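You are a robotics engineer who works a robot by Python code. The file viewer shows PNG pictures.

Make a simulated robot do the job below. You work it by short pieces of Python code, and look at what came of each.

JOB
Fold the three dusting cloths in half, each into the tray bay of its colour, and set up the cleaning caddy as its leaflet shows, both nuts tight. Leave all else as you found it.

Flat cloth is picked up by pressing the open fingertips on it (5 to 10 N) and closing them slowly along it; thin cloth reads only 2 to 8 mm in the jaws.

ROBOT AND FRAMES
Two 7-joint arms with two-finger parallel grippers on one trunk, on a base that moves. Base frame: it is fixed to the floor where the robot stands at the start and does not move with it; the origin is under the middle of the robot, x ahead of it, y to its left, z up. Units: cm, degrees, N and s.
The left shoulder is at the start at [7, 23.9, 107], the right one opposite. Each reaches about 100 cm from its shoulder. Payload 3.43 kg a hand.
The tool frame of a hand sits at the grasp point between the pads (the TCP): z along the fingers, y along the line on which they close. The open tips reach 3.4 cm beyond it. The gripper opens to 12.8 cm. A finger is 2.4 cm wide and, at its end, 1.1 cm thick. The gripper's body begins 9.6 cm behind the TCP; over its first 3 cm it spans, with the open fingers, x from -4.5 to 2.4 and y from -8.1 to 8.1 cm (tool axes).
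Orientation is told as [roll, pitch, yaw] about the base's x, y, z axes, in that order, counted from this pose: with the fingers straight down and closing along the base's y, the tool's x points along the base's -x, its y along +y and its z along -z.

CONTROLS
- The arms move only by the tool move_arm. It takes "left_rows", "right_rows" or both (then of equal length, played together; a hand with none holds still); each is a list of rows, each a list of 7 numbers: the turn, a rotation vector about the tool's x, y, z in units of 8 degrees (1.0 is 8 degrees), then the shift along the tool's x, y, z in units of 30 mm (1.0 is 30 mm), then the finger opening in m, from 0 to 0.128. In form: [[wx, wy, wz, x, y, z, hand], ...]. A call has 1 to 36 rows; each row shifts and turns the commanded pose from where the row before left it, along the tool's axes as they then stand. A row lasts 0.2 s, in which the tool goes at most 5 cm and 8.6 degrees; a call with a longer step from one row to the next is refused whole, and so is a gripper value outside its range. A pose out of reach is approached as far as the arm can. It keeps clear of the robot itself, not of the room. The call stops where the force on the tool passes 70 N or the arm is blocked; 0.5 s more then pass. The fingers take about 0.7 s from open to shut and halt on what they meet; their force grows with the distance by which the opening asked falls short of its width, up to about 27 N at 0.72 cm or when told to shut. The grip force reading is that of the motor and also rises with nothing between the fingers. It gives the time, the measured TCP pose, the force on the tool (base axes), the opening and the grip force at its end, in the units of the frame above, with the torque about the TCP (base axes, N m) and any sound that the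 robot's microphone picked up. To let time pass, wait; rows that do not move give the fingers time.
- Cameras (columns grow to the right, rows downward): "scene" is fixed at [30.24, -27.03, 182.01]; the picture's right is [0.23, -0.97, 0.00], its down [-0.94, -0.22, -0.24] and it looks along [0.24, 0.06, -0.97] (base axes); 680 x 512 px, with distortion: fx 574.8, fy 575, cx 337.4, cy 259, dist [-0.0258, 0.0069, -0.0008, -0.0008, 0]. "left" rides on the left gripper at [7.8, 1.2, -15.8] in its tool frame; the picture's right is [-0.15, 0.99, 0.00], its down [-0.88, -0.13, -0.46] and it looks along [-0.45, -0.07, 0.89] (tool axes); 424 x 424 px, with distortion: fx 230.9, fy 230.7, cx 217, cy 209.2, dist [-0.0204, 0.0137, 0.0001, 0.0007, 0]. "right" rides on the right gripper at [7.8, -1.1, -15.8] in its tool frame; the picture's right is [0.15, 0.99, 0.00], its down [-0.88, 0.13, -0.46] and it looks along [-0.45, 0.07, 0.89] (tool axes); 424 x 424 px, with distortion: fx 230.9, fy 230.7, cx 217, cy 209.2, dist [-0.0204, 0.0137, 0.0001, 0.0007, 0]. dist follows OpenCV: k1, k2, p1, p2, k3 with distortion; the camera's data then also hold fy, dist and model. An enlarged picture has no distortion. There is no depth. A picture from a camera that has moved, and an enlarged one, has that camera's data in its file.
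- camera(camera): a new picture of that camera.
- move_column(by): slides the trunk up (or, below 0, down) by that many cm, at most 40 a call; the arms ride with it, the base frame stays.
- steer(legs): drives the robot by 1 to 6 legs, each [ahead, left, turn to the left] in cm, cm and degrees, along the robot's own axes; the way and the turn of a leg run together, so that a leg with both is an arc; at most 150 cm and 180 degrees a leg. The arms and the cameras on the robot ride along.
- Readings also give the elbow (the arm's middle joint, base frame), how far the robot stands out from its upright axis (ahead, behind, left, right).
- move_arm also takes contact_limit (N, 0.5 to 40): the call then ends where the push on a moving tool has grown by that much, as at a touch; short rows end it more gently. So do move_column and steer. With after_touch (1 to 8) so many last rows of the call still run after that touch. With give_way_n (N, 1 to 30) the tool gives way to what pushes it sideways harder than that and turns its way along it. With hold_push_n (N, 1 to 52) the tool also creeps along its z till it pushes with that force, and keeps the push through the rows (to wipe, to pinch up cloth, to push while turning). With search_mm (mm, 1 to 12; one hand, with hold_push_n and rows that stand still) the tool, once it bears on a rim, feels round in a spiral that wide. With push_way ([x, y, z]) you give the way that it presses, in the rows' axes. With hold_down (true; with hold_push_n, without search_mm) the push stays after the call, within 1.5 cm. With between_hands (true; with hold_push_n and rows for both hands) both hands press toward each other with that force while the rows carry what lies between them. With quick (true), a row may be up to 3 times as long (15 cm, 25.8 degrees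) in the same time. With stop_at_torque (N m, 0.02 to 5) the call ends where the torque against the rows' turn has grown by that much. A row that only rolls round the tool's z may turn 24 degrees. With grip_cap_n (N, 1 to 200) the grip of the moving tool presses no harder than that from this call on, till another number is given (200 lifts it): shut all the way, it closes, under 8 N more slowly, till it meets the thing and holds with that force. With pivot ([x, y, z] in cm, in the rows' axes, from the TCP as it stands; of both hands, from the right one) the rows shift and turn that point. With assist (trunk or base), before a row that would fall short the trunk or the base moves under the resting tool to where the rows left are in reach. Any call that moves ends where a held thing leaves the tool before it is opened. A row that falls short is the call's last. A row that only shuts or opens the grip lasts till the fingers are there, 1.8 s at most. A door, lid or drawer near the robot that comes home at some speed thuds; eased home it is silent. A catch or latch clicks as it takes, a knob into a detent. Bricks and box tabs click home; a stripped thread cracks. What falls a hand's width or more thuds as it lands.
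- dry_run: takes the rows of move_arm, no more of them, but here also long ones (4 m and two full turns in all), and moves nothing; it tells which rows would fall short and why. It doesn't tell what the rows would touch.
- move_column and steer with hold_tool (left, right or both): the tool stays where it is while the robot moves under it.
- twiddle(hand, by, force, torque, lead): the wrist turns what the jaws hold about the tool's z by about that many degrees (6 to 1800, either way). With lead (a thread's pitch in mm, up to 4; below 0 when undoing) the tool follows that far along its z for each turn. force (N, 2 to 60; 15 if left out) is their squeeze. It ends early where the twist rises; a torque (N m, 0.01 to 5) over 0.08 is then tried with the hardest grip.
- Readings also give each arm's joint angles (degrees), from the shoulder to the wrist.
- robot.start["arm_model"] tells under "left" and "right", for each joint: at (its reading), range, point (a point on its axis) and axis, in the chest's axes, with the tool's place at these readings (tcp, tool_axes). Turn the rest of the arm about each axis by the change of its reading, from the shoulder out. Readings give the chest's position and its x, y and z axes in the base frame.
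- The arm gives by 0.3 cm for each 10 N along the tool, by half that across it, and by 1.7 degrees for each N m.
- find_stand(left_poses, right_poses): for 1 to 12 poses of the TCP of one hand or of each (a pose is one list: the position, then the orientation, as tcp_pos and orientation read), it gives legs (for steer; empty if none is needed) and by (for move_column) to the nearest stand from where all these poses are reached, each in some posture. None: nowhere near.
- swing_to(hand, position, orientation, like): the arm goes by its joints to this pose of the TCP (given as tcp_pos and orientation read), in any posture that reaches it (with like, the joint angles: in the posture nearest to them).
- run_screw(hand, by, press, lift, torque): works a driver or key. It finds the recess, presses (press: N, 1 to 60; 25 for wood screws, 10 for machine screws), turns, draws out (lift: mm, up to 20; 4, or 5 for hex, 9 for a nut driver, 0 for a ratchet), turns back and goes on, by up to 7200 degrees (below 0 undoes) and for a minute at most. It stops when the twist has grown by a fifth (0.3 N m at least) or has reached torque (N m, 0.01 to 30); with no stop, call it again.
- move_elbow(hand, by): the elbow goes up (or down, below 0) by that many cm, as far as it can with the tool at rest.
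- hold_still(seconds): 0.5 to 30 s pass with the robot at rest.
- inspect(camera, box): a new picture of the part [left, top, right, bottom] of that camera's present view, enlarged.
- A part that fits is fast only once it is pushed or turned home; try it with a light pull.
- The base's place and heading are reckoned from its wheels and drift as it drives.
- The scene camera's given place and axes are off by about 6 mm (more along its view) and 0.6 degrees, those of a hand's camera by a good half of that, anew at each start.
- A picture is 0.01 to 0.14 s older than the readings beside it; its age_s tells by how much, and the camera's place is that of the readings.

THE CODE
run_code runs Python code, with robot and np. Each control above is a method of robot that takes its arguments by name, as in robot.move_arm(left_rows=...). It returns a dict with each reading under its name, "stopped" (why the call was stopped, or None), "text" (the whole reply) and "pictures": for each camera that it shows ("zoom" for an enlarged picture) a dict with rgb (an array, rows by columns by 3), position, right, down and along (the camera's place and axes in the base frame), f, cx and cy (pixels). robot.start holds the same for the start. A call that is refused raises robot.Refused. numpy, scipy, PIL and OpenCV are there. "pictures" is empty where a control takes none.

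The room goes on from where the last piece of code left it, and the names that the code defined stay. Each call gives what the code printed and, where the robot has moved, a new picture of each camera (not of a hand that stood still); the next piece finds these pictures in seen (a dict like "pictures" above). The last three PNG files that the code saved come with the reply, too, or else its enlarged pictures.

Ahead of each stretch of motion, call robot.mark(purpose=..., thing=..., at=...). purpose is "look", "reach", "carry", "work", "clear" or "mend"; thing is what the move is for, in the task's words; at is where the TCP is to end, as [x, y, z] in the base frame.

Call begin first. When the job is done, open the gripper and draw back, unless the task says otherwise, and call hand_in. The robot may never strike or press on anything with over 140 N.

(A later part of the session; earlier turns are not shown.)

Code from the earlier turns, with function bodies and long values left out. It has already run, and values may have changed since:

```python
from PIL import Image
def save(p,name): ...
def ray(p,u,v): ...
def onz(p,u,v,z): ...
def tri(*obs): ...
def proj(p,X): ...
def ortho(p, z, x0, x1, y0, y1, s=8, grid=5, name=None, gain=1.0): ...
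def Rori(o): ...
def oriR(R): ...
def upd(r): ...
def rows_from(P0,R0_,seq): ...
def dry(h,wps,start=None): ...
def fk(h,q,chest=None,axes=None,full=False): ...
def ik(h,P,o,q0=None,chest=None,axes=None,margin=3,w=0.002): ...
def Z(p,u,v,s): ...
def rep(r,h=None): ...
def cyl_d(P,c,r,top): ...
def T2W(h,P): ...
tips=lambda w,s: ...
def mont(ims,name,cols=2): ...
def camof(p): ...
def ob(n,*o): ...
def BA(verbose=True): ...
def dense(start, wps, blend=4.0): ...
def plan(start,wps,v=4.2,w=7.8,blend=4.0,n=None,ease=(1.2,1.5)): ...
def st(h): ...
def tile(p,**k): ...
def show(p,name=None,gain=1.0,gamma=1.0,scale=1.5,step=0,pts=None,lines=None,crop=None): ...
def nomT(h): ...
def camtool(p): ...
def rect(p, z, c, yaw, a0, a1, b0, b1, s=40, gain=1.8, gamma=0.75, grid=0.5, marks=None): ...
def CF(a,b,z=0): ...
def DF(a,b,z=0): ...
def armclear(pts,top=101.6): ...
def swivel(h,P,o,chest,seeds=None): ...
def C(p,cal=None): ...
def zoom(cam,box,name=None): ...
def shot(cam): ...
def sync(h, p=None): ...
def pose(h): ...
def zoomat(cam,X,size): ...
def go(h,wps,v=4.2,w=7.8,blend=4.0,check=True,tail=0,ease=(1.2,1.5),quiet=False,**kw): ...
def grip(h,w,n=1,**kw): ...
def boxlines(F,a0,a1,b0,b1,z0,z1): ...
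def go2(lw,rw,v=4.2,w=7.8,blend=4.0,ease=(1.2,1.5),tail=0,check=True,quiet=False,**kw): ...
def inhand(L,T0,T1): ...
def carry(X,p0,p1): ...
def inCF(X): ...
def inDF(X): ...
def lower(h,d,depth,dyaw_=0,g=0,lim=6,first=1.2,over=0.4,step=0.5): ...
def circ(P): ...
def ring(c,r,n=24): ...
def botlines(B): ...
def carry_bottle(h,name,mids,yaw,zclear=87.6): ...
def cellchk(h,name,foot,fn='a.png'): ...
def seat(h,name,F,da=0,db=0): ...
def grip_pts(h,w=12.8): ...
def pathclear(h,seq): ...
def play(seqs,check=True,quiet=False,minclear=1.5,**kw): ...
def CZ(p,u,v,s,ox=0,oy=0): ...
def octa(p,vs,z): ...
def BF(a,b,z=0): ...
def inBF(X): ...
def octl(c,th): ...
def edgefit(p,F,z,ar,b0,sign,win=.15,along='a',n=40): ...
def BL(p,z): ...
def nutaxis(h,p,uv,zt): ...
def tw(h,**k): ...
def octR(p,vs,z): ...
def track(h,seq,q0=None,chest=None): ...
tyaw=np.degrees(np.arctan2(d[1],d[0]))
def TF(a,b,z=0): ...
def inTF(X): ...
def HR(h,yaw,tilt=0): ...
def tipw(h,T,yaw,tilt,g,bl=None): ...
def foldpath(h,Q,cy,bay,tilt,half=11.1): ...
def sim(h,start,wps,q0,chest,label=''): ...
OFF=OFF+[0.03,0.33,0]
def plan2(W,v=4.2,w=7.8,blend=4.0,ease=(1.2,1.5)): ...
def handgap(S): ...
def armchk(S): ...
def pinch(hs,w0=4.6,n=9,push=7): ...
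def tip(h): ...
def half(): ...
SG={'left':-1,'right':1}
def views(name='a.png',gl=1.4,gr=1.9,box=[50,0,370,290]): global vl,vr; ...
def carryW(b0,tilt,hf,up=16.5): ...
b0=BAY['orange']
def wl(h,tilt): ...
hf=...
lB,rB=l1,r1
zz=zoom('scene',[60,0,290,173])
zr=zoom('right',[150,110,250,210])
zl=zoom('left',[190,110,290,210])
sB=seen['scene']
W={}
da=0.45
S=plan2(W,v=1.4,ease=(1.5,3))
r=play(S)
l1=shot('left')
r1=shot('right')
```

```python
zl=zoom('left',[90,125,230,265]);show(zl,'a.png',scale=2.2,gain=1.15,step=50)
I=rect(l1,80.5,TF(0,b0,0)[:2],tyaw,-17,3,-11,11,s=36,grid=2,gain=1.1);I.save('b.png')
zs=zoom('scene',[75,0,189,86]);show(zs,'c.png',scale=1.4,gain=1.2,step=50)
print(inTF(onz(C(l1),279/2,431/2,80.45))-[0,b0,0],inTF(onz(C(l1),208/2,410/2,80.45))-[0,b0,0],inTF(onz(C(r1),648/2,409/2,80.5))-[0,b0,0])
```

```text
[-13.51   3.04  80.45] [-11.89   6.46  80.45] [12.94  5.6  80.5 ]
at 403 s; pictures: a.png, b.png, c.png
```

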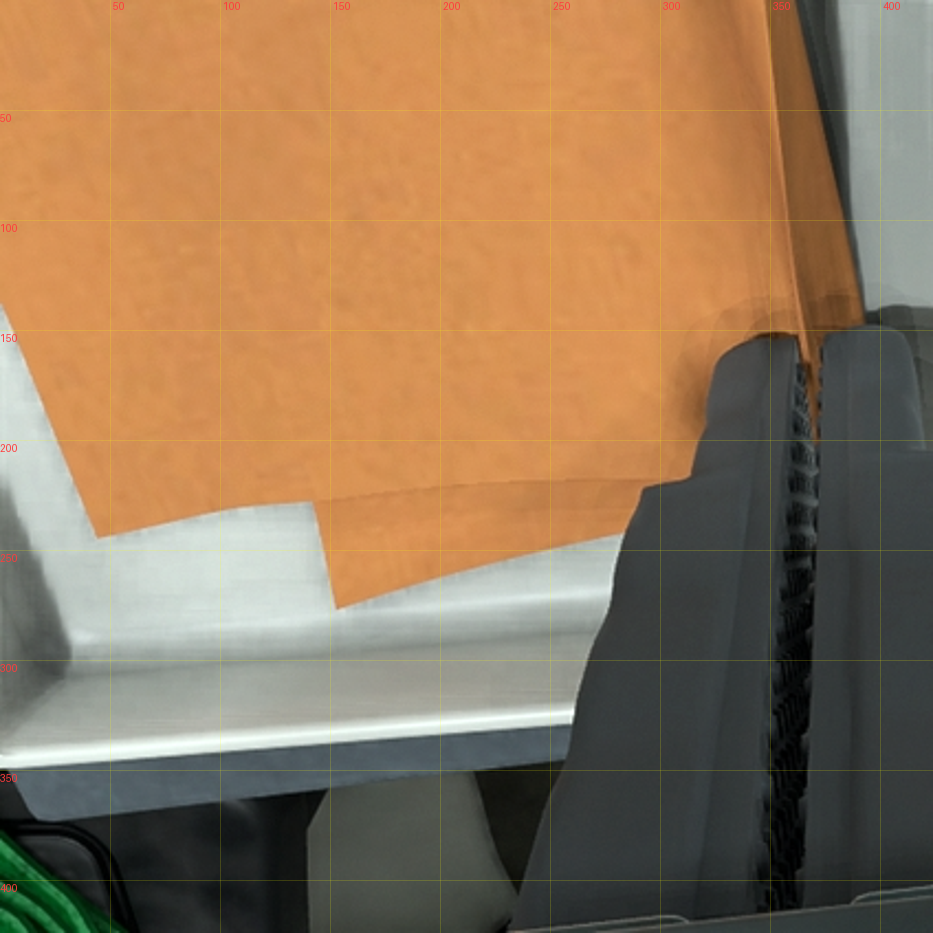

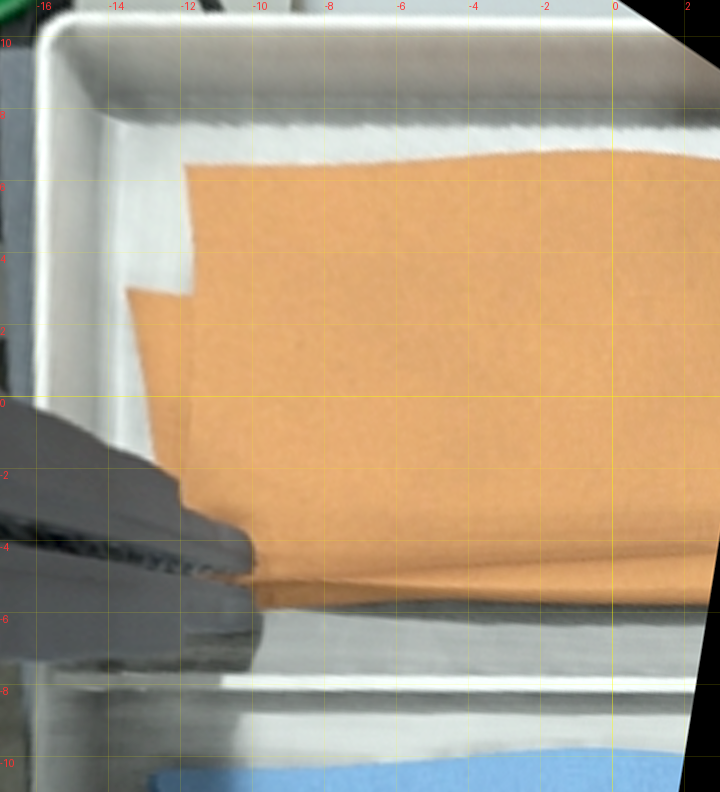

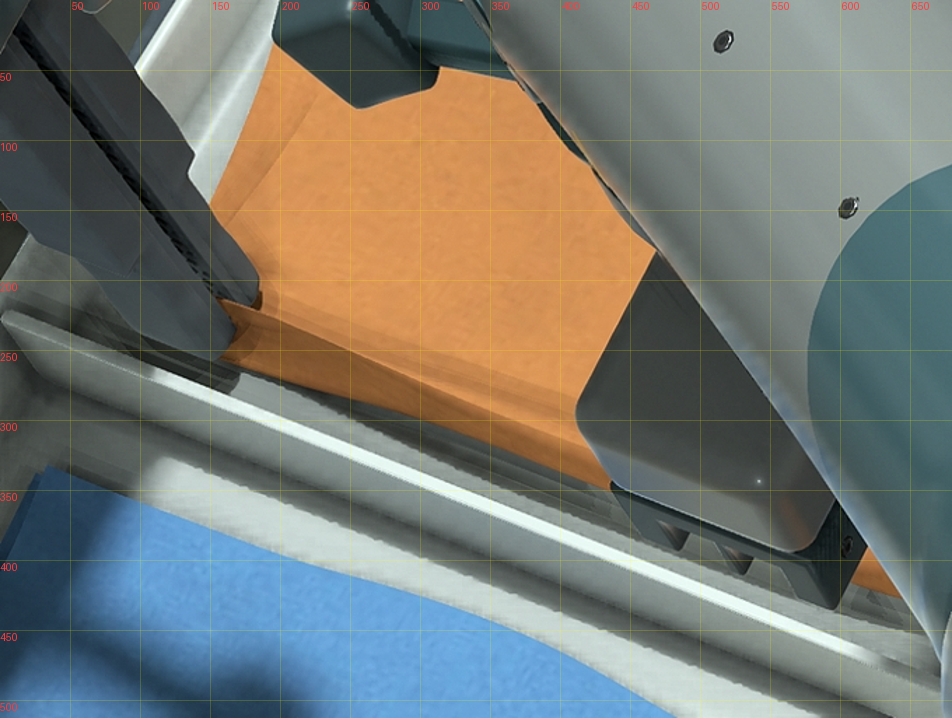

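```python
W={};da=0.5
for h in ('left','right'):
    pts=[(-4.0,84.6,7),(-1.2,88,14),(2.8,90.8,21),(6.3,91.7,25)]
    W[h]=[tipw(h,TF(SG[h]*hf+da,b0+b,z),tyaw,t,0,2) for b,z,t in pts]
S=plan2(W,v=1.7,ease=(1.5,3.5));armchk(S)
robot.mark(purpose='mend',thing='orange dusting cloth',at=[float(x) for x in S['left'][-1][0]+OFF])
r=play(S)
l1=shot('left');r1=shot('right')
show(l1,'b.png',scale=2,gain=1.1);show(r1,'c.png',scale=2,gain=1.3)
zs=zoom('scene',[75,0,245,128]);show(zs,'a.png',scale=1.4,gain=1.2,step=50)
print([inTF(tip(h))-[0,b0,0] for h in ('left','right')])
```

```text
left ik err 0.00 arm clear 48.8 min elbow z 114 end q [  84.   15.  -85.   41. -104.   64.  -72.]
right ik err 0.00 arm clear 12.9 min elbow z 117 end q [  91.    2. -107.   45.  -99.   65.  -31.]
hand gap 2.5
left rows 12 t=406.3 stop=None pos [100.04  33.88  94.67] ori [-25.26  -0.08  80.07] err [ 0.   -0.05 -0.11]
   F [0.6, 0.4, 0.2] T [0.01, 0.04, -0.05] w 0.23 gf 26.6 elbow [58.04, 48.44, 118.05] q [84.3, 16.7, -85.2, 43.8, -104.4, 64.0, -70.8] clr 49.1
right rows 12 t=406.3 stop=None pos [96.14 11.87 94.7 ] ori [  24.89   -0.28 -100.3 ] err [ 0.05  0.11 -0.08]
   F [-0.6, 0.5, 0.7] T [0.04, 0.01, -0.04] w 0.24 gf 26.9 elbow [59.3, -5.62, 121.86] q [91.6, 0.5, -106.7, 44.5, -99.0, 65.4, -30.4] clr 15.6
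[array([-10.72,   6.32,  91.6 ]), array([11.66,  6.32, 91.62])]
at 406 s; pictures: scene, right, left, b.png, c.png, a.png
```

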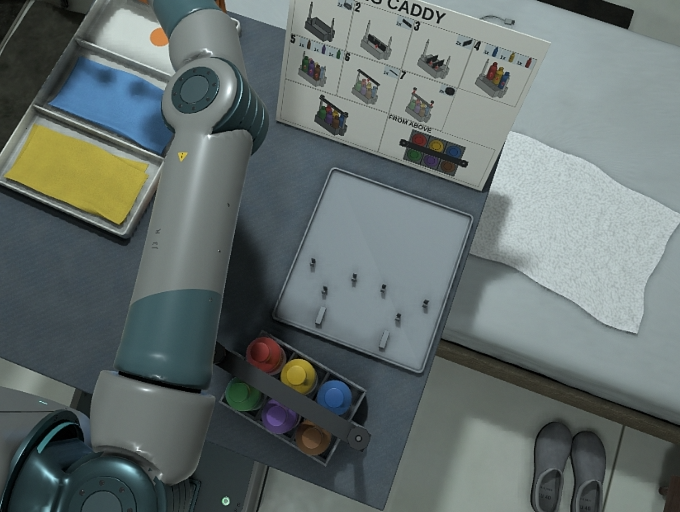

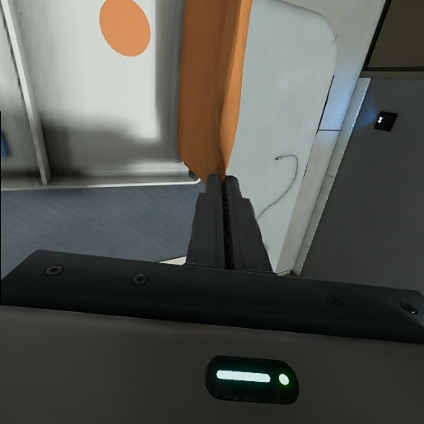

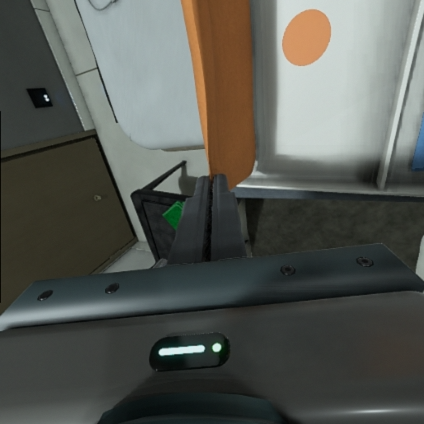

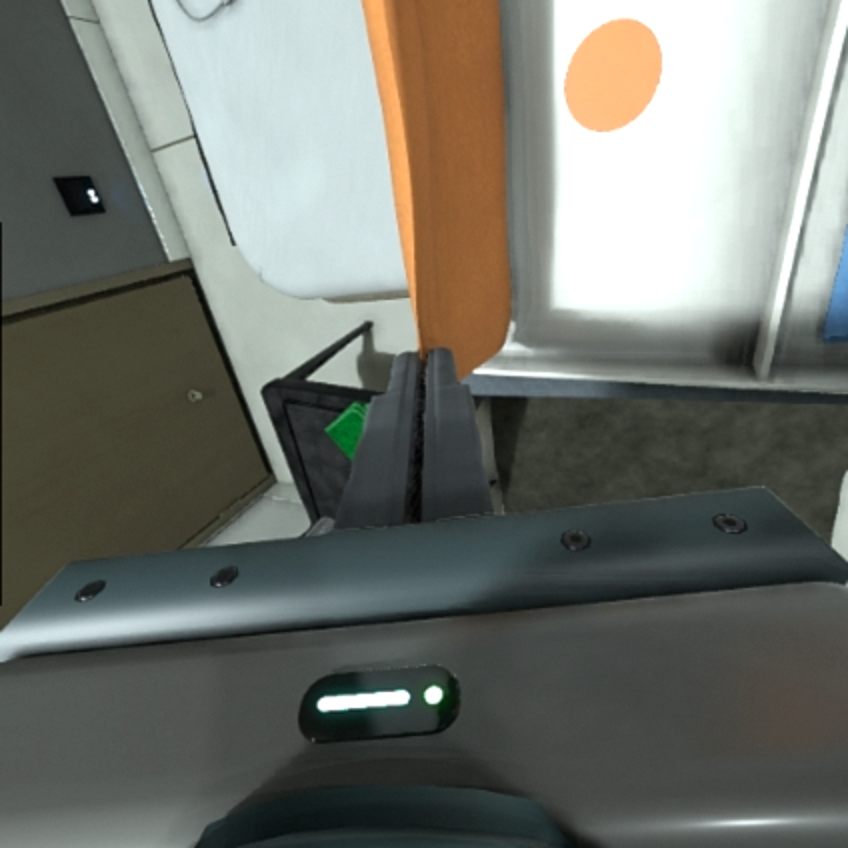

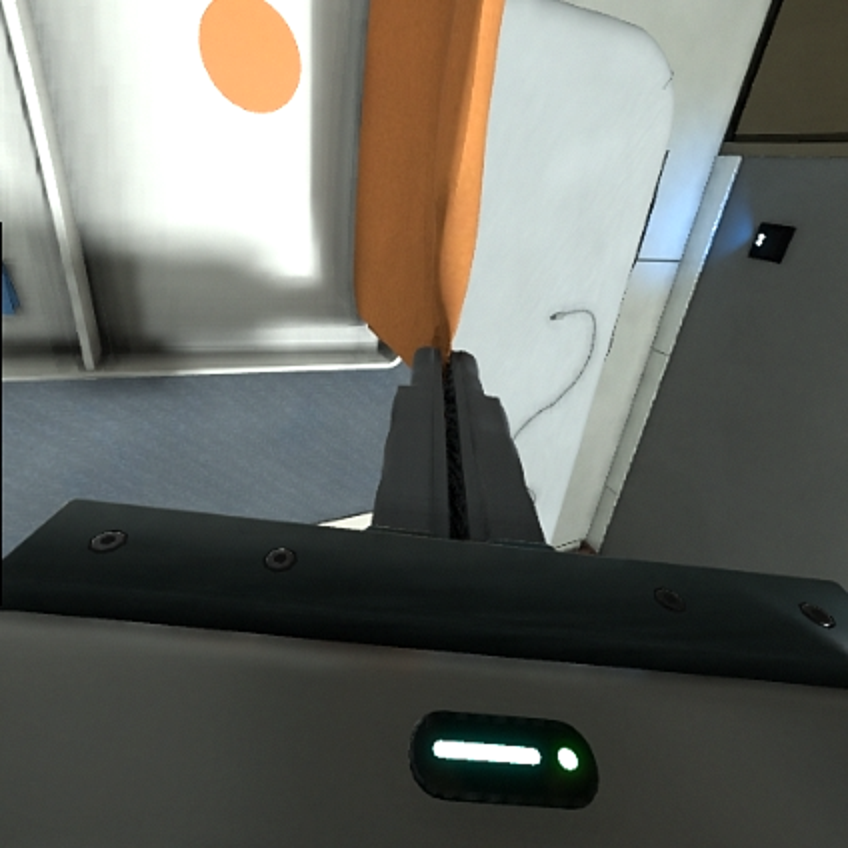

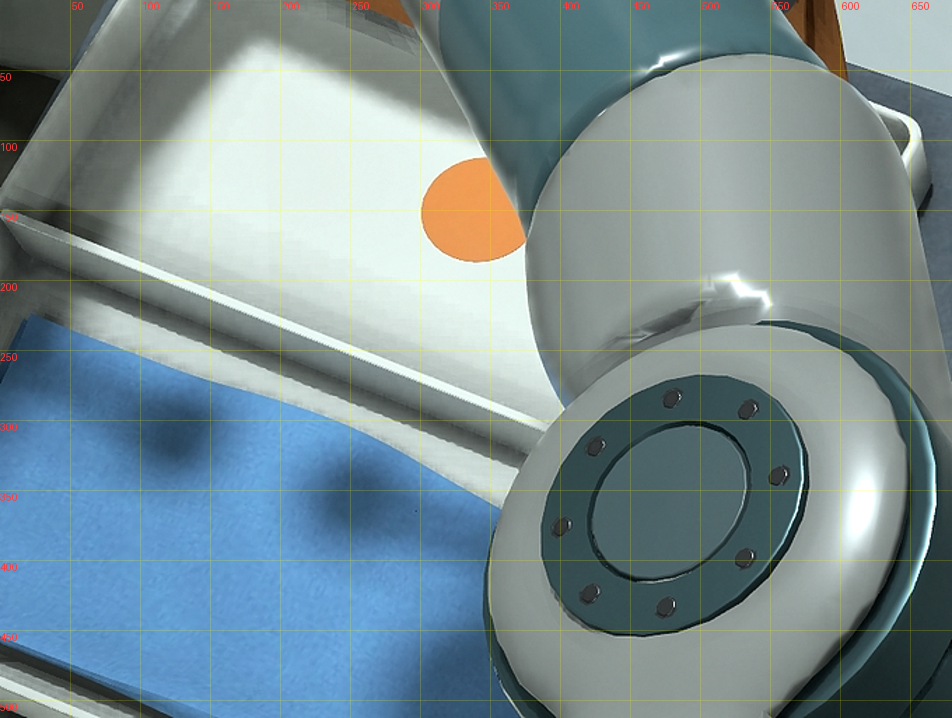

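```python
for z in (80.5,81.3):
    print(z,[ (inTF(onz(C(l1),u/2,v/2,z))-[0,b0,0]).round(1).tolist() for u,v in [(499,20),(506,160),(510,290),(503,345),(470,375)]])
    print(z,[ (inTF(onz(C(r1),u/2,v/2,z))-[0,b0,0]).round(1).tolist() for u,v in [(369,20),(360,160),(356,290),(358,315),(370,328)]])
zl=zoom('left',[200,110,290,200]);show(zl,'a.png',scale=2,gain=1.1,step=50)
zr=zoom('right',[150,110,240,200]);show(zr,'b.png',scale=2,gain=1.3,step=50)
```

```text
80.5 [[3.6, 5.5, 80.5], [-2.5, 5.5, 80.5], [-9.6, 5.7, 80.5], [-13.3, 6.4, 80.5], [-15.6, 9.0, 80.5]]
80.5 [[-2.1, 5.5, 80.5], [3.9, 5.4, 80.5], [10.9, 5.7, 80.5], [12.4, 5.9, 80.5], [13.3, 6.7, 80.5]]
81.3 [[3.5, 5.2, 81.3], [-2.5, 5.3, 81.3], [-9.4, 5.5, 81.3], [-13.0, 6.1, 81.3], [-15.2, 8.7, 81.3]]
81.3 [[-1.9, 5.2, 81.3], [3.9, 5.2, 81.3], [10.7, 5.4, 81.3], [12.2, 5.6, 81.3], [13.0, 6.5, 81.3]]
at 406 s; pictures: a.png, b.png
```

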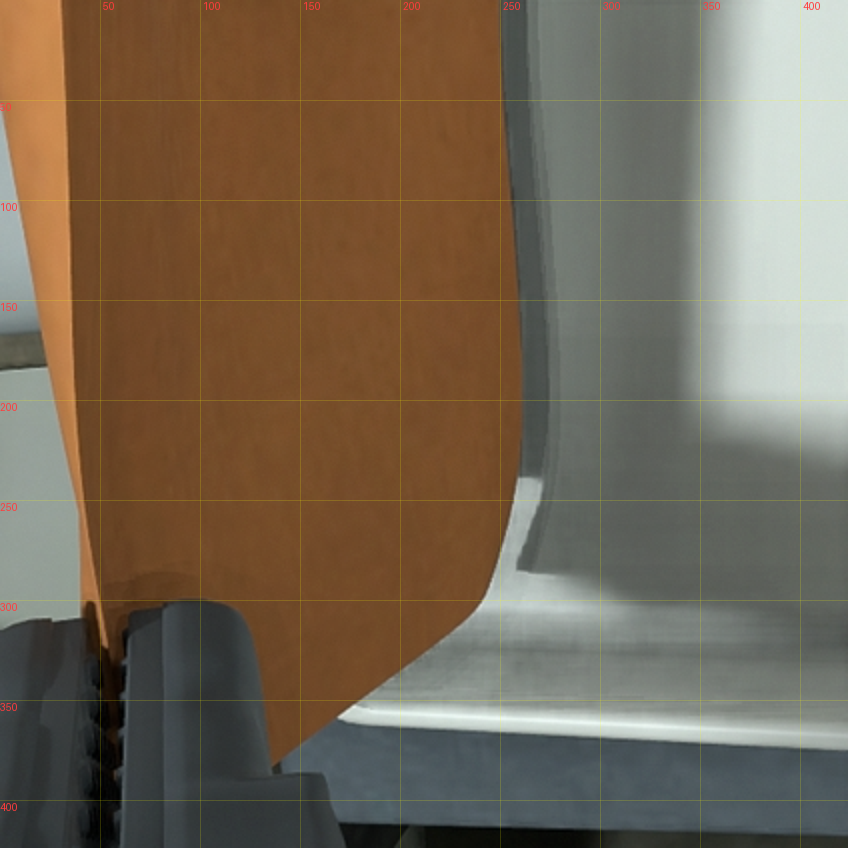

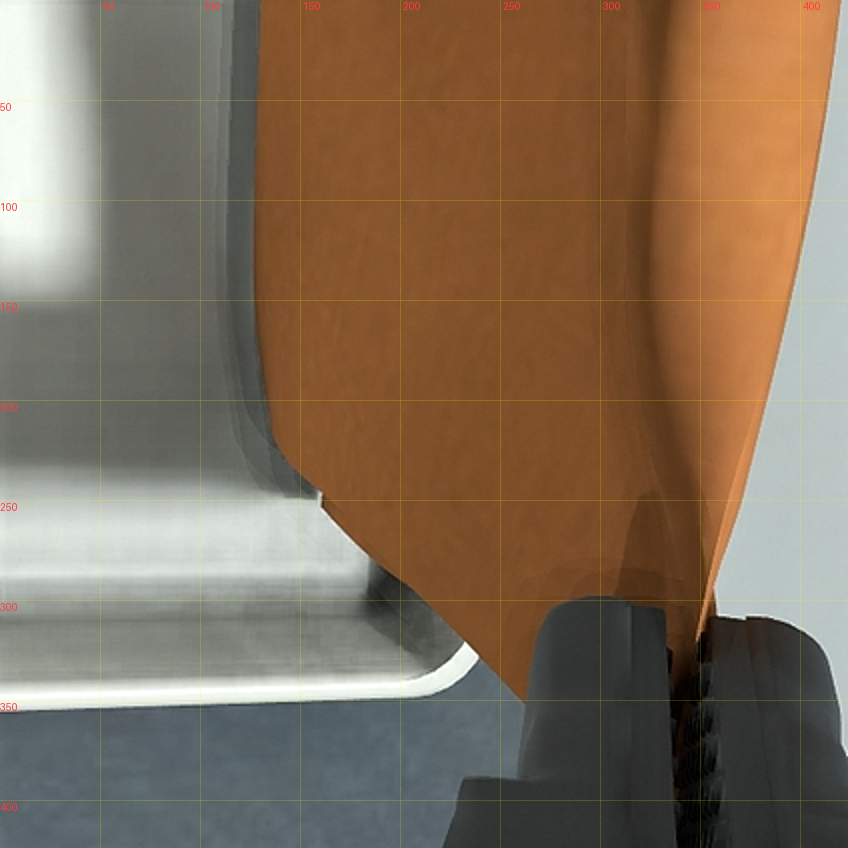

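```python
W={};da=0.6
for h in ('left','right'):
    dz=0 if h=='left' else 0.4
    pts=[(6.15,90.5+dz,24,0.6),(3.9,88.7+dz,20,1.5),(-0.8,84.9+dz/2,12,1.5),(-5.25 if h=='left' else -5.1,81.4,4,1)]
    W[h]=[tipw(h,TF(SG[h]*hf+da,b0+b,z),tyaw,t,0,bl) for b,z,t,bl in pts]
S=plan2(W,v=1.15,ease=(3,3));armchk(S)
print([ (inTF(s[0]+3.4*s[1][:,2])-[0,b0,0])[1:].round(1).tolist() for s in S['left']])
robot.mark(purpose='mend',thing='orange dusting cloth',at=[float(x) for x in S['left'][-1][0]+OFF])
r=play(S)
l1=shot('left');r1=shot('right')
rect(l1,80.5,TF(0,b0,0)[:2],tyaw,-17,3,-11,11,s=36,grid=2,gain=1.1).save('a.png')
rect(r1,80.5,TF(0,b0,0)[:2],tyaw,-3,17,-11,11,s=36,grid=2,gain=1.2).save('b.png')
print([inTF(tip(h))-[0,b0,0] for h in ('left','right')])
```

```text
left ik err 0.00 arm clear 48.7 min elbow z 114 end q [ 79.  17. -88.  47. -99.  78. -70.]
right ik err 0.00 arm clear 12.7 min elbow z 117 end q [  84.    3. -104.   48.  -89.   73.  -34.]
hand gap 2.3
[[6.3, 91.4], [6.2, 90.8], [5.6, 90.0], [4.6, 89.3], [3.7, 88.5], [2.8, 87.8], [1.8, 87.0], [0.9, 86.3], [-0.1, 85.5], [-1.0, 84.7], [-1.9, 84.0], [-2.9, 83.3], [-3.8, 82.5], [-4.6, 81.9], [-5.1, 81.5], [-5.3, 81.4]]
left rows 16 t=410.0 stop=None pos [89.8  35.73 84.78] ori [-4.01  0.04 80.07] err [-0.02  0.07 -0.01]
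   F [0.7, -0.2, -1.1] T [-0.03, -0.03, 0.0] w 0.23 gf 27.5 elbow [57.07, 50.17, 113.73] q [78.9, 19.0, -87.7, 48.3, -98.6, 77.9, -70.0] clr 49.2
right rows 16 t=410.0 stop=None pos [85.84 13.47 84.88] ori [   4.18    0.09 -100.22] err [-0.18  0.02  0.09]
   F [-0.6, 0.0, -0.4] T [0.0, -0.05, 0.0] w 0.23 gf 27.7 elbow [58.81, -7.17, 116.71] q [84.2, 2.5, -103.4, 49.0, -89.2, 73.3, -32.2] clr 13.3
[array([-10.73,  -5.29,  81.39]), array([11.87, -5.27, 81.49])]
at 410 s; pictures: scene, right, left, a.png, b.png
```

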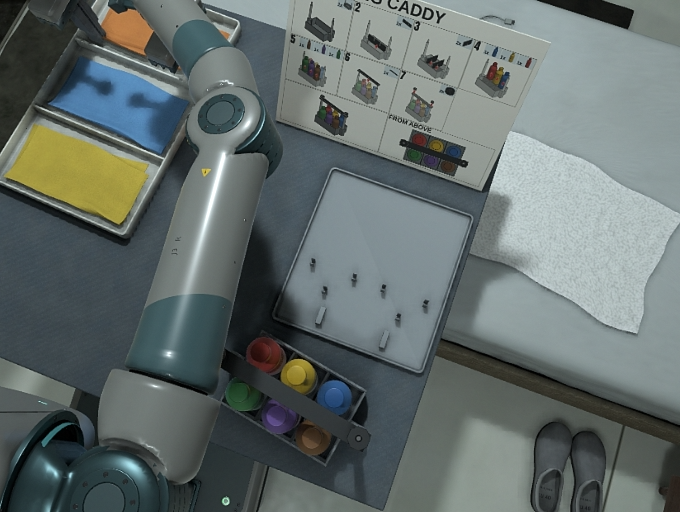

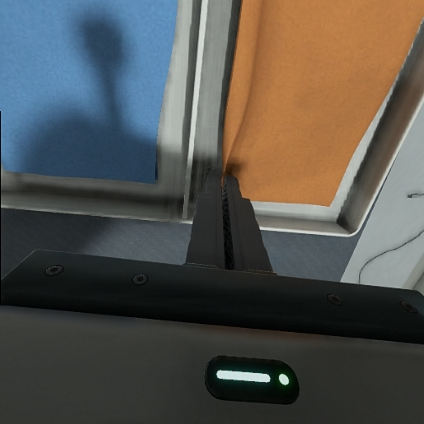

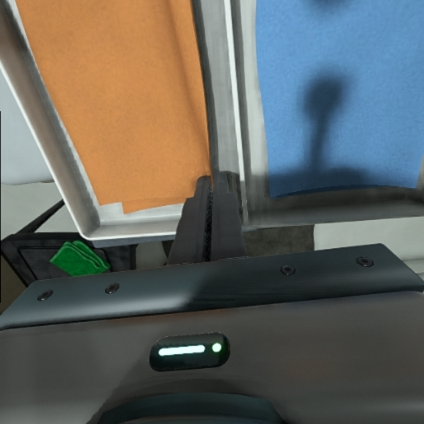

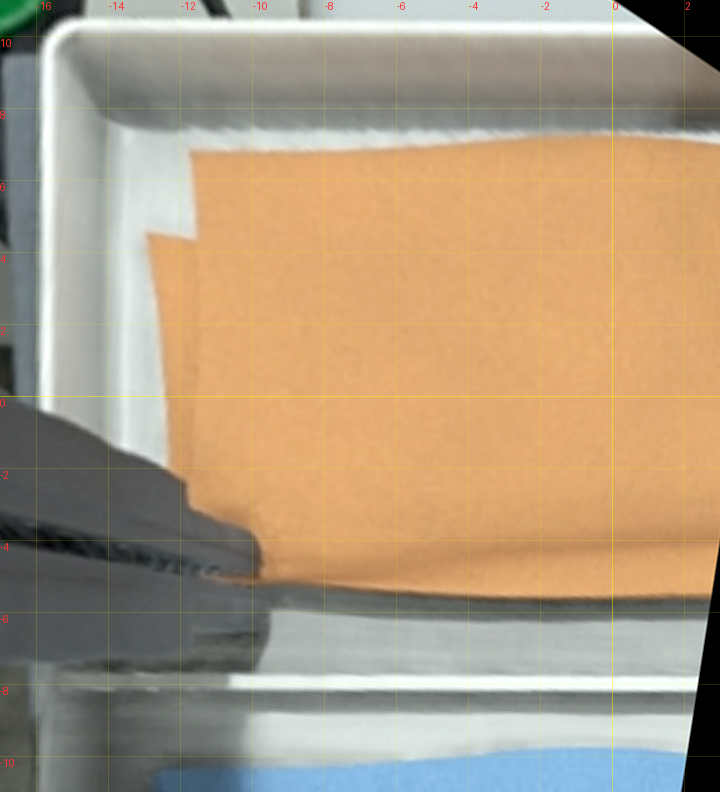

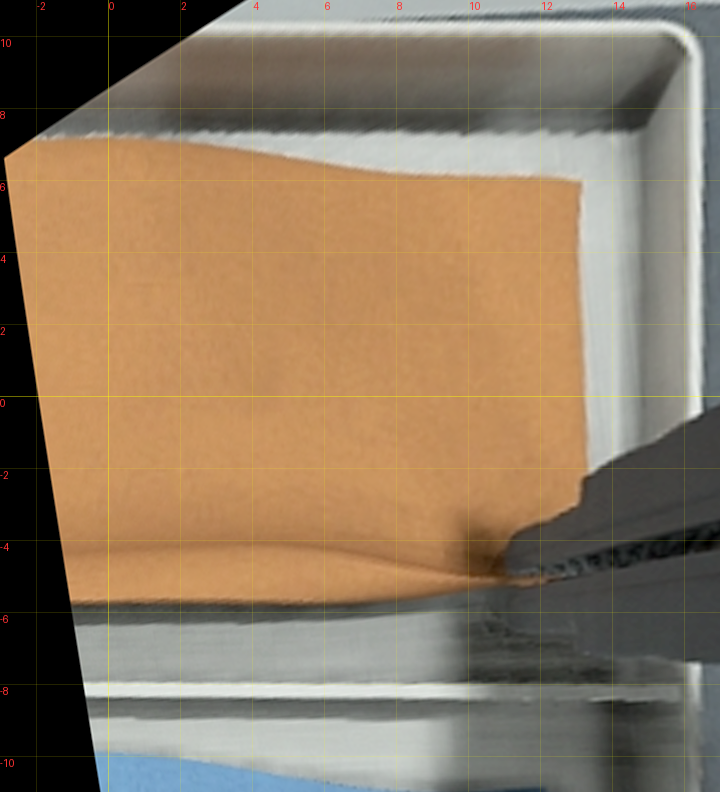

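```python
SS={}
for h in ('left','right'):
    g=1.8
    P,R=st(h)[:2];T=tip(h);a,b,z=inTF(T)
    o=[(P,R,g*0.6+0.2),(P,R,g)]
    w=[tipw(h,TF(a,b-0.05,z+1.3),tyaw,3,g,0.5),tipw(h,TF(a,b-0.7,z+3.8),tyaw,3,g,1),tipw(h,TF(a,b-2.0,z+11),tyaw,3,3.5)]
    SS[h]=(o,w)
n=max(len(plan(SS[h][0][-1],SS[h][1],v=2.4,w=7,ease=(3,1.5))) for h in SS)
S={h:SS[h][0]+plan(SS[h][0][-1],SS[h][1],v=2.4,w=7,n=n,ease=(3,1.5)) for h in SS}
armchk(S)
robot.mark(purpose='clear',thing='orange dusting cloth',at=[float(x) for x in S['left'][-1][0]+OFF])
r=play(S)
l1=shot('left');r1=shot('right')
rect(l1,80.55,TF(0,b0,0)[:2],tyaw,-17,7,-11,11,s=36,grid=2,gain=1.1).save('a.png')
rect(r1,80.55,TF(0,b0,0)[:2],tyaw,-7,17,-11,11,s=36,grid=2,gain=1.2).save('b.png')
```

```text
left ik err 0.00 arm clear 48.9 min elbow z 114 end q [ 87.  22. -86.  58. -95.  88. -65.]
right ik err 0.00 arm clear 12.7 min elbow z 117 end q [  93.    7. -101.   59.  -85.   81.  -28.]
hand gap 2.6
left rows 9 t=413.3 stop=None pos [87.99 36.08 95.95] ori [-2.72  0.02 79.69] err [0.1  0.01 0.16]
   F [-0.4, 0.0, 0.1] T [0.02, -0.02, -0.05] w 3.53 gf 0.1 elbow [56.36, 53.41, 119.83] q [86.9, 23.5, -86.1, 58.5, -95.2, 88.0, -65.3] clr 49.3
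right rows 9 t=413.3 stop=None pos [84.19 13.94 95.84] ori [  2.96  -0.24 -99.88] err [ 0.24  0.13 -0.04]
   F [-0.2, 1.0, 0.6] T [-0.01, -0.01, -0.04] w 3.53 gf 0.0 elbow [59.41, -9.74, 123.47] q [92.9, 5.7, -100.2, 58.4, -85.3, 81.7, -27.8] clr 15.9
at 413 s; pictures: scene, right, left, a.png, b.png
```

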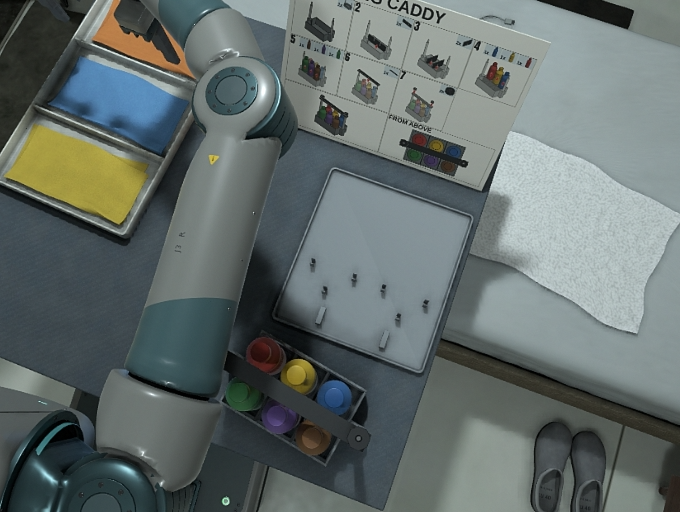

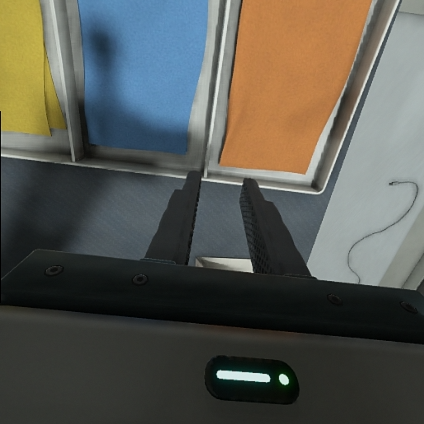

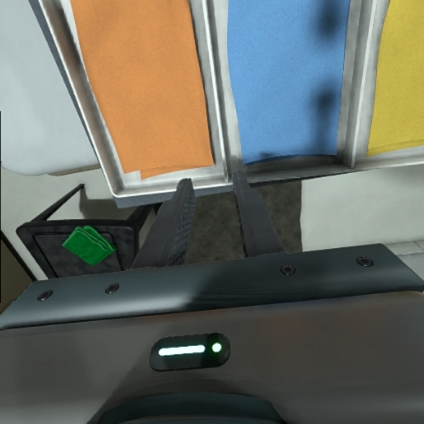

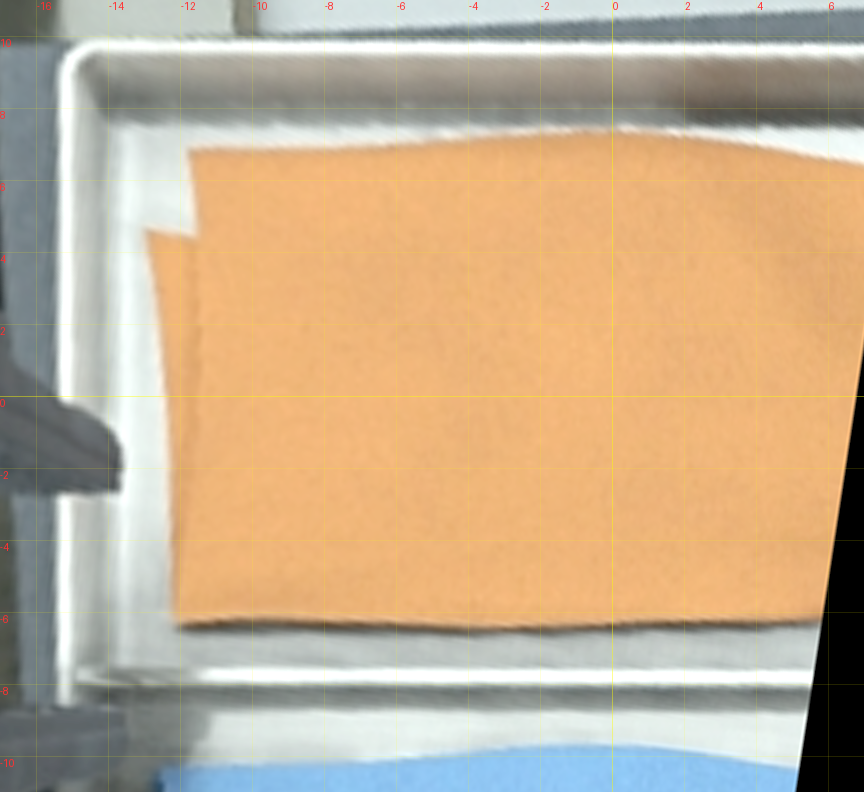

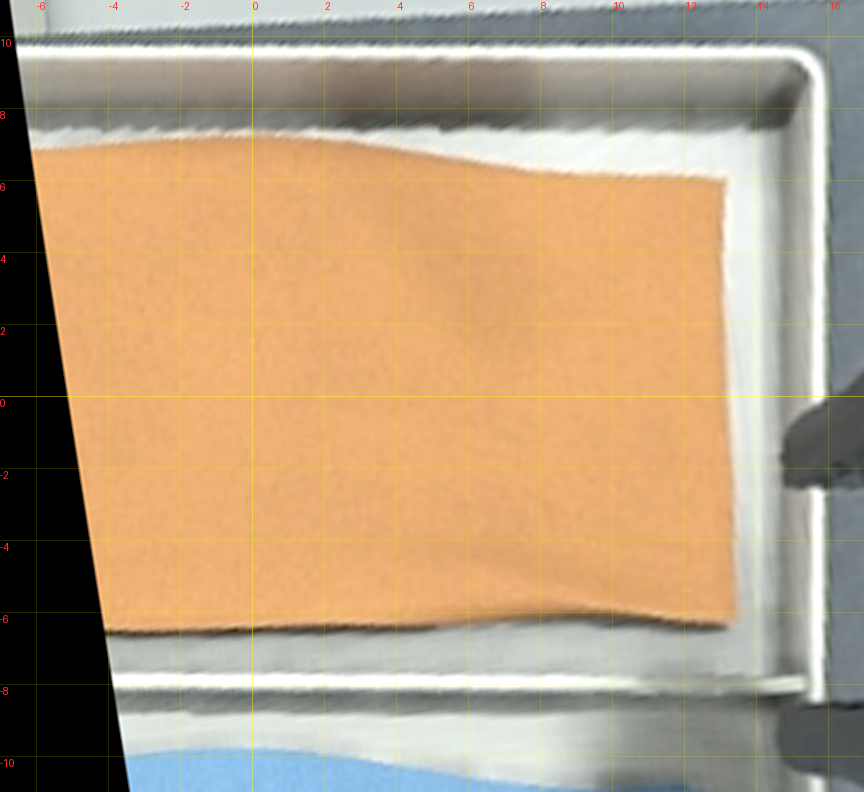

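```python
W={'left':[tipw('left',[68,45,103],tyaw,0,8.0)],'right':[tipw('right',[64,-1,103],tyaw,0,8.0)]}
S=plan2(W,v=4.0,ease=(1.5,2));armchk(S)
robot.mark(purpose='clear',thing='dusting cloths and tray',at=[float(x) for x in S['left'][-1][0]+OFF])
r=play(S)
s1=shot('scene');show(s1,'a.png',scale=1.6)
zt=zoom('scene',[0,0,320,241]);rect(zt,80.55,TF(0,0,0)[:2],tyaw,-18,18,-27,27,s=17,grid=0,gain=1.1).save('b.png')
zc=zoom('scene',[185,320,395,478]);show(zc,'c.png',scale=1.4,gain=1.3)
```

```text
left ik err 0.00 arm clear 49.1 min elbow z 120 end q [ 94.  50. -82. 105. -85. 100. -45.]
right ik err 0.00 arm clear 15.5 min elbow z 124 end q [105.  38. -97. 112. -78.  87.  -7.]
hand gap 3.5
left rows 9 t=416.9 stop=None pos [ 67.95  44.85 106.3 ] ori [-0.13 -0.09 79.98] err [-0.05 -0.15 -0.1 ]
   F [0.2, 0.4, -0.1] T [0.0, 0.01, -0.02] w 8.02 gf 0.0 elbow [45.86, 70.66, 123.88] q [93.2, 50.9, -81.3, 105.2, -85.5, 100.0, -45.1] clr 49.2
right rows 9 t=416.9 stop=None pos [ 64.03  -0.97 106.27] ori [   0.19    0.17 -100.29] err [ 0.03  0.03 -0.13]
   F [-0.7, -0.1, 0.7] T [-0.01, -0.02, -0.01] w 8.03 gf 0.0 elbow [51.07, -31.86, 131.74] q [106.6, 37.2, -98.8, 112.3, -77.7, 86.1, -6.0] clr 19.5
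at 417 s; pictures: scene, right, left, a.png, b.png, c.png
```

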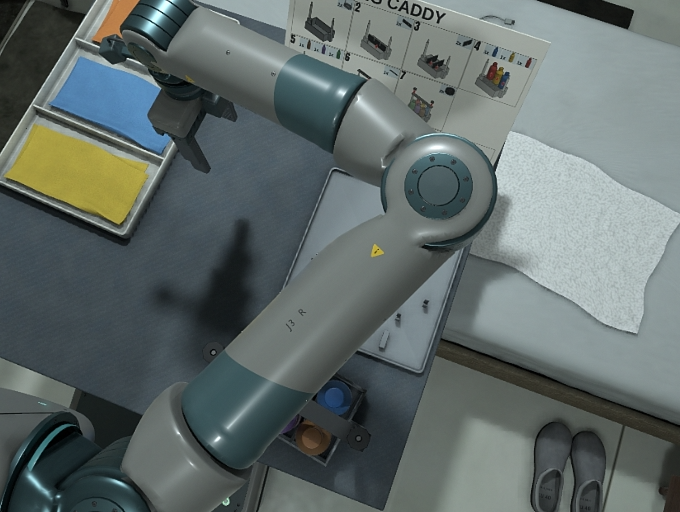

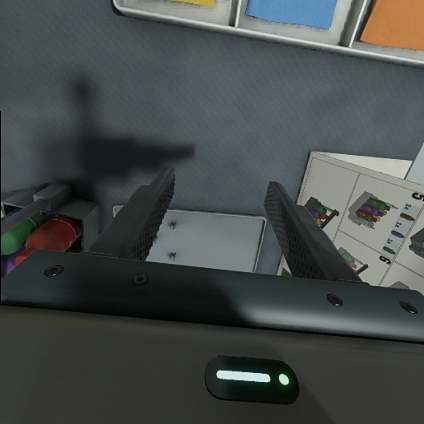

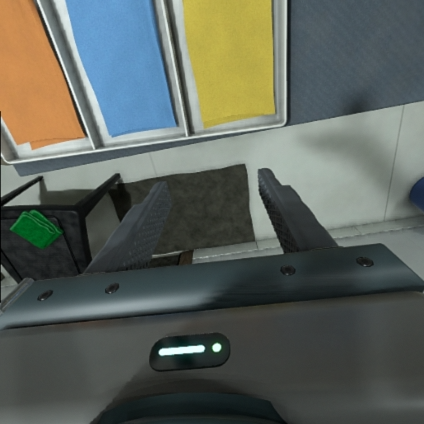

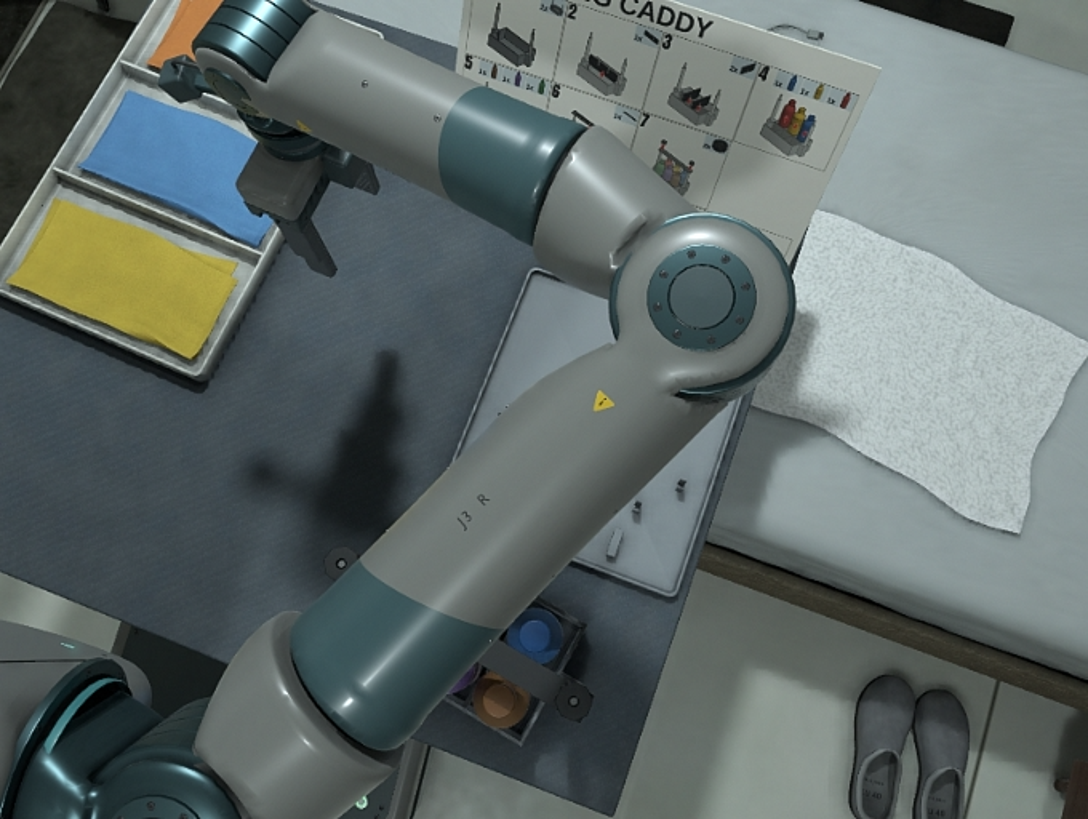

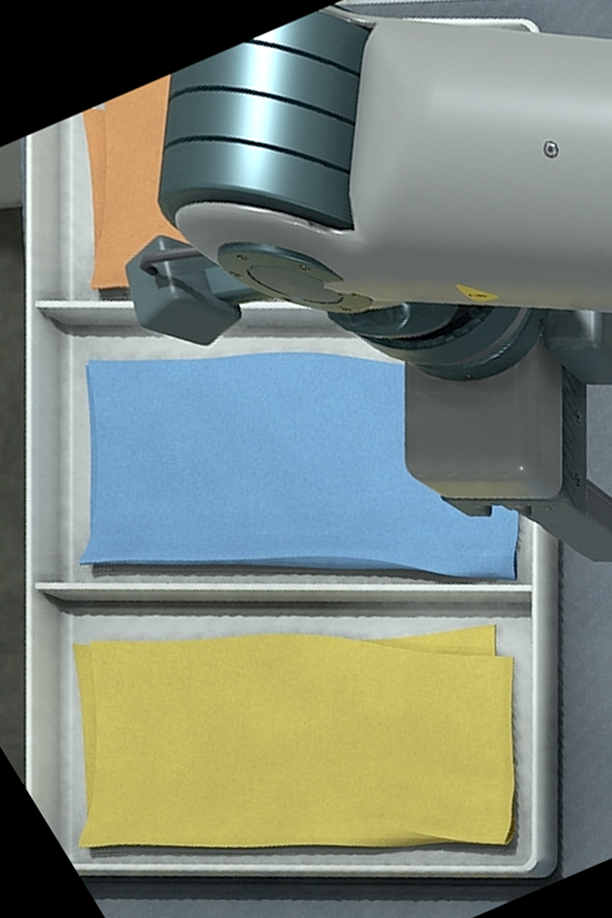

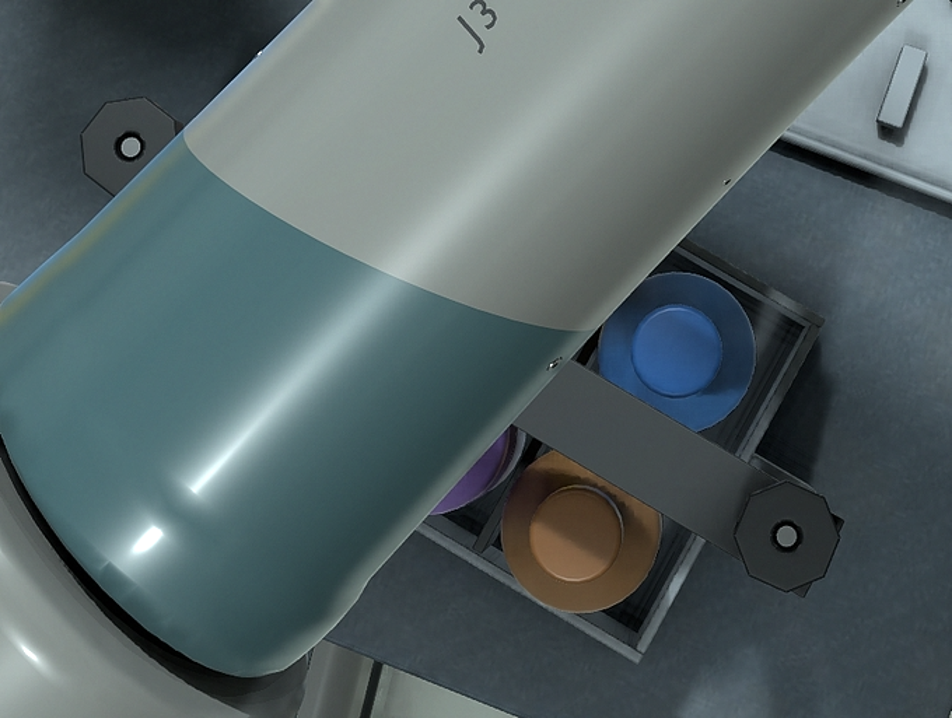

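```python
A=Image.fromarray(robot.start['pictures']['scene']['rgb']);B=Image.fromarray(s1['rgb']);Cc=Image.fromarray(sB['rgb'])
M=Image.new('RGB',(1360,512));M.paste(A,(0,0));M.paste(Cc,(680,0));M.save('a.png')
Image.blend(A,B,0.5).resize((1088,819),Image.BICUBIC).save('b.png')
l1=shot('left');zl=zoom('left',[0,0,300,300]);show(zl,'c.png',scale=2,gain=1.0)
```

```text
at 417 s; pictures: a.png, b.png, c.png
```

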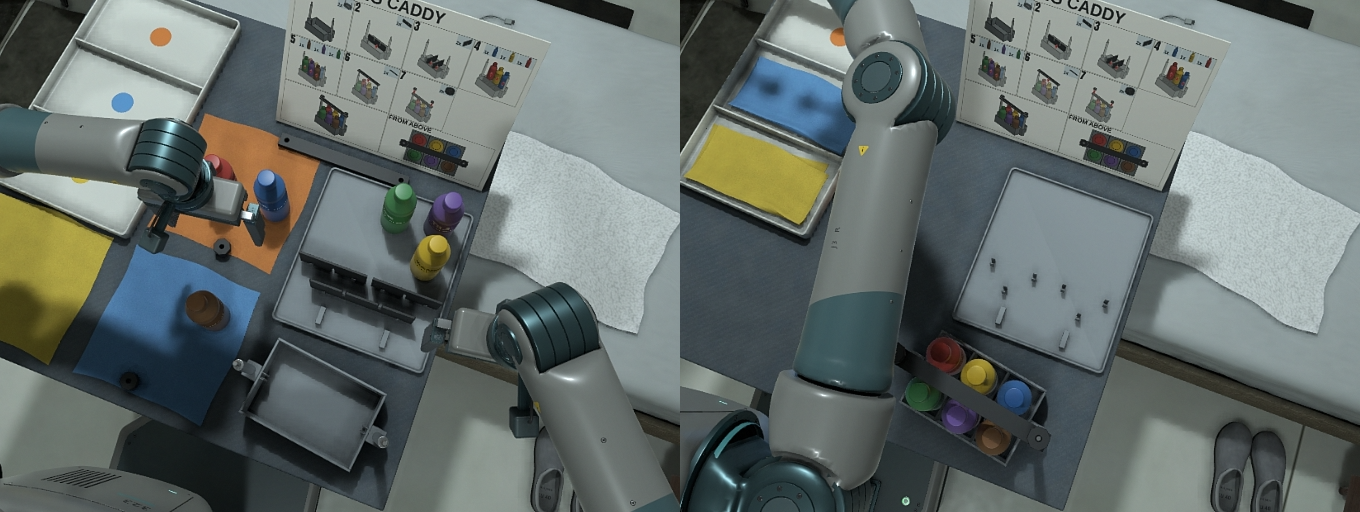

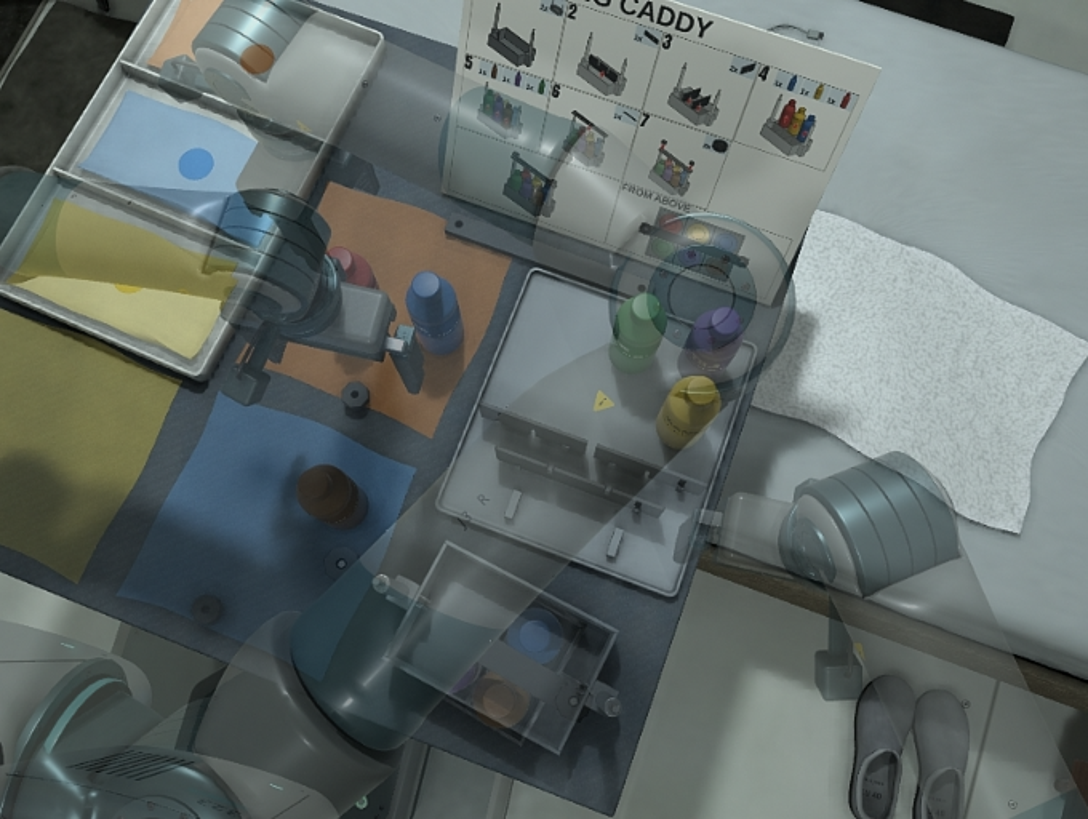

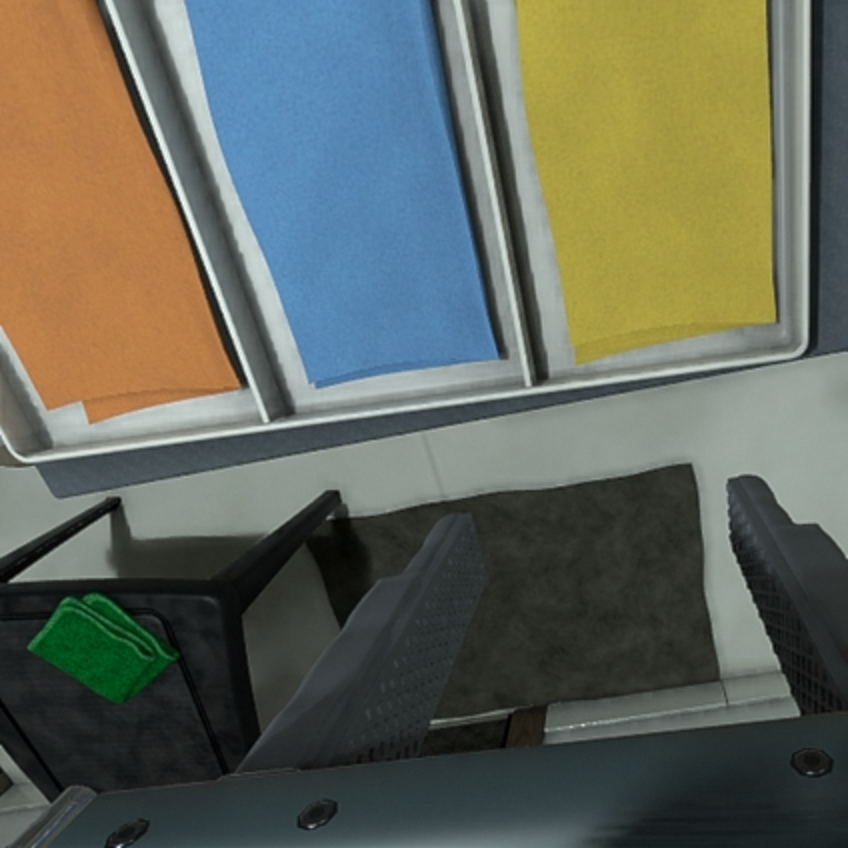

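Request:
hand_in()

```text
Handed in.
```

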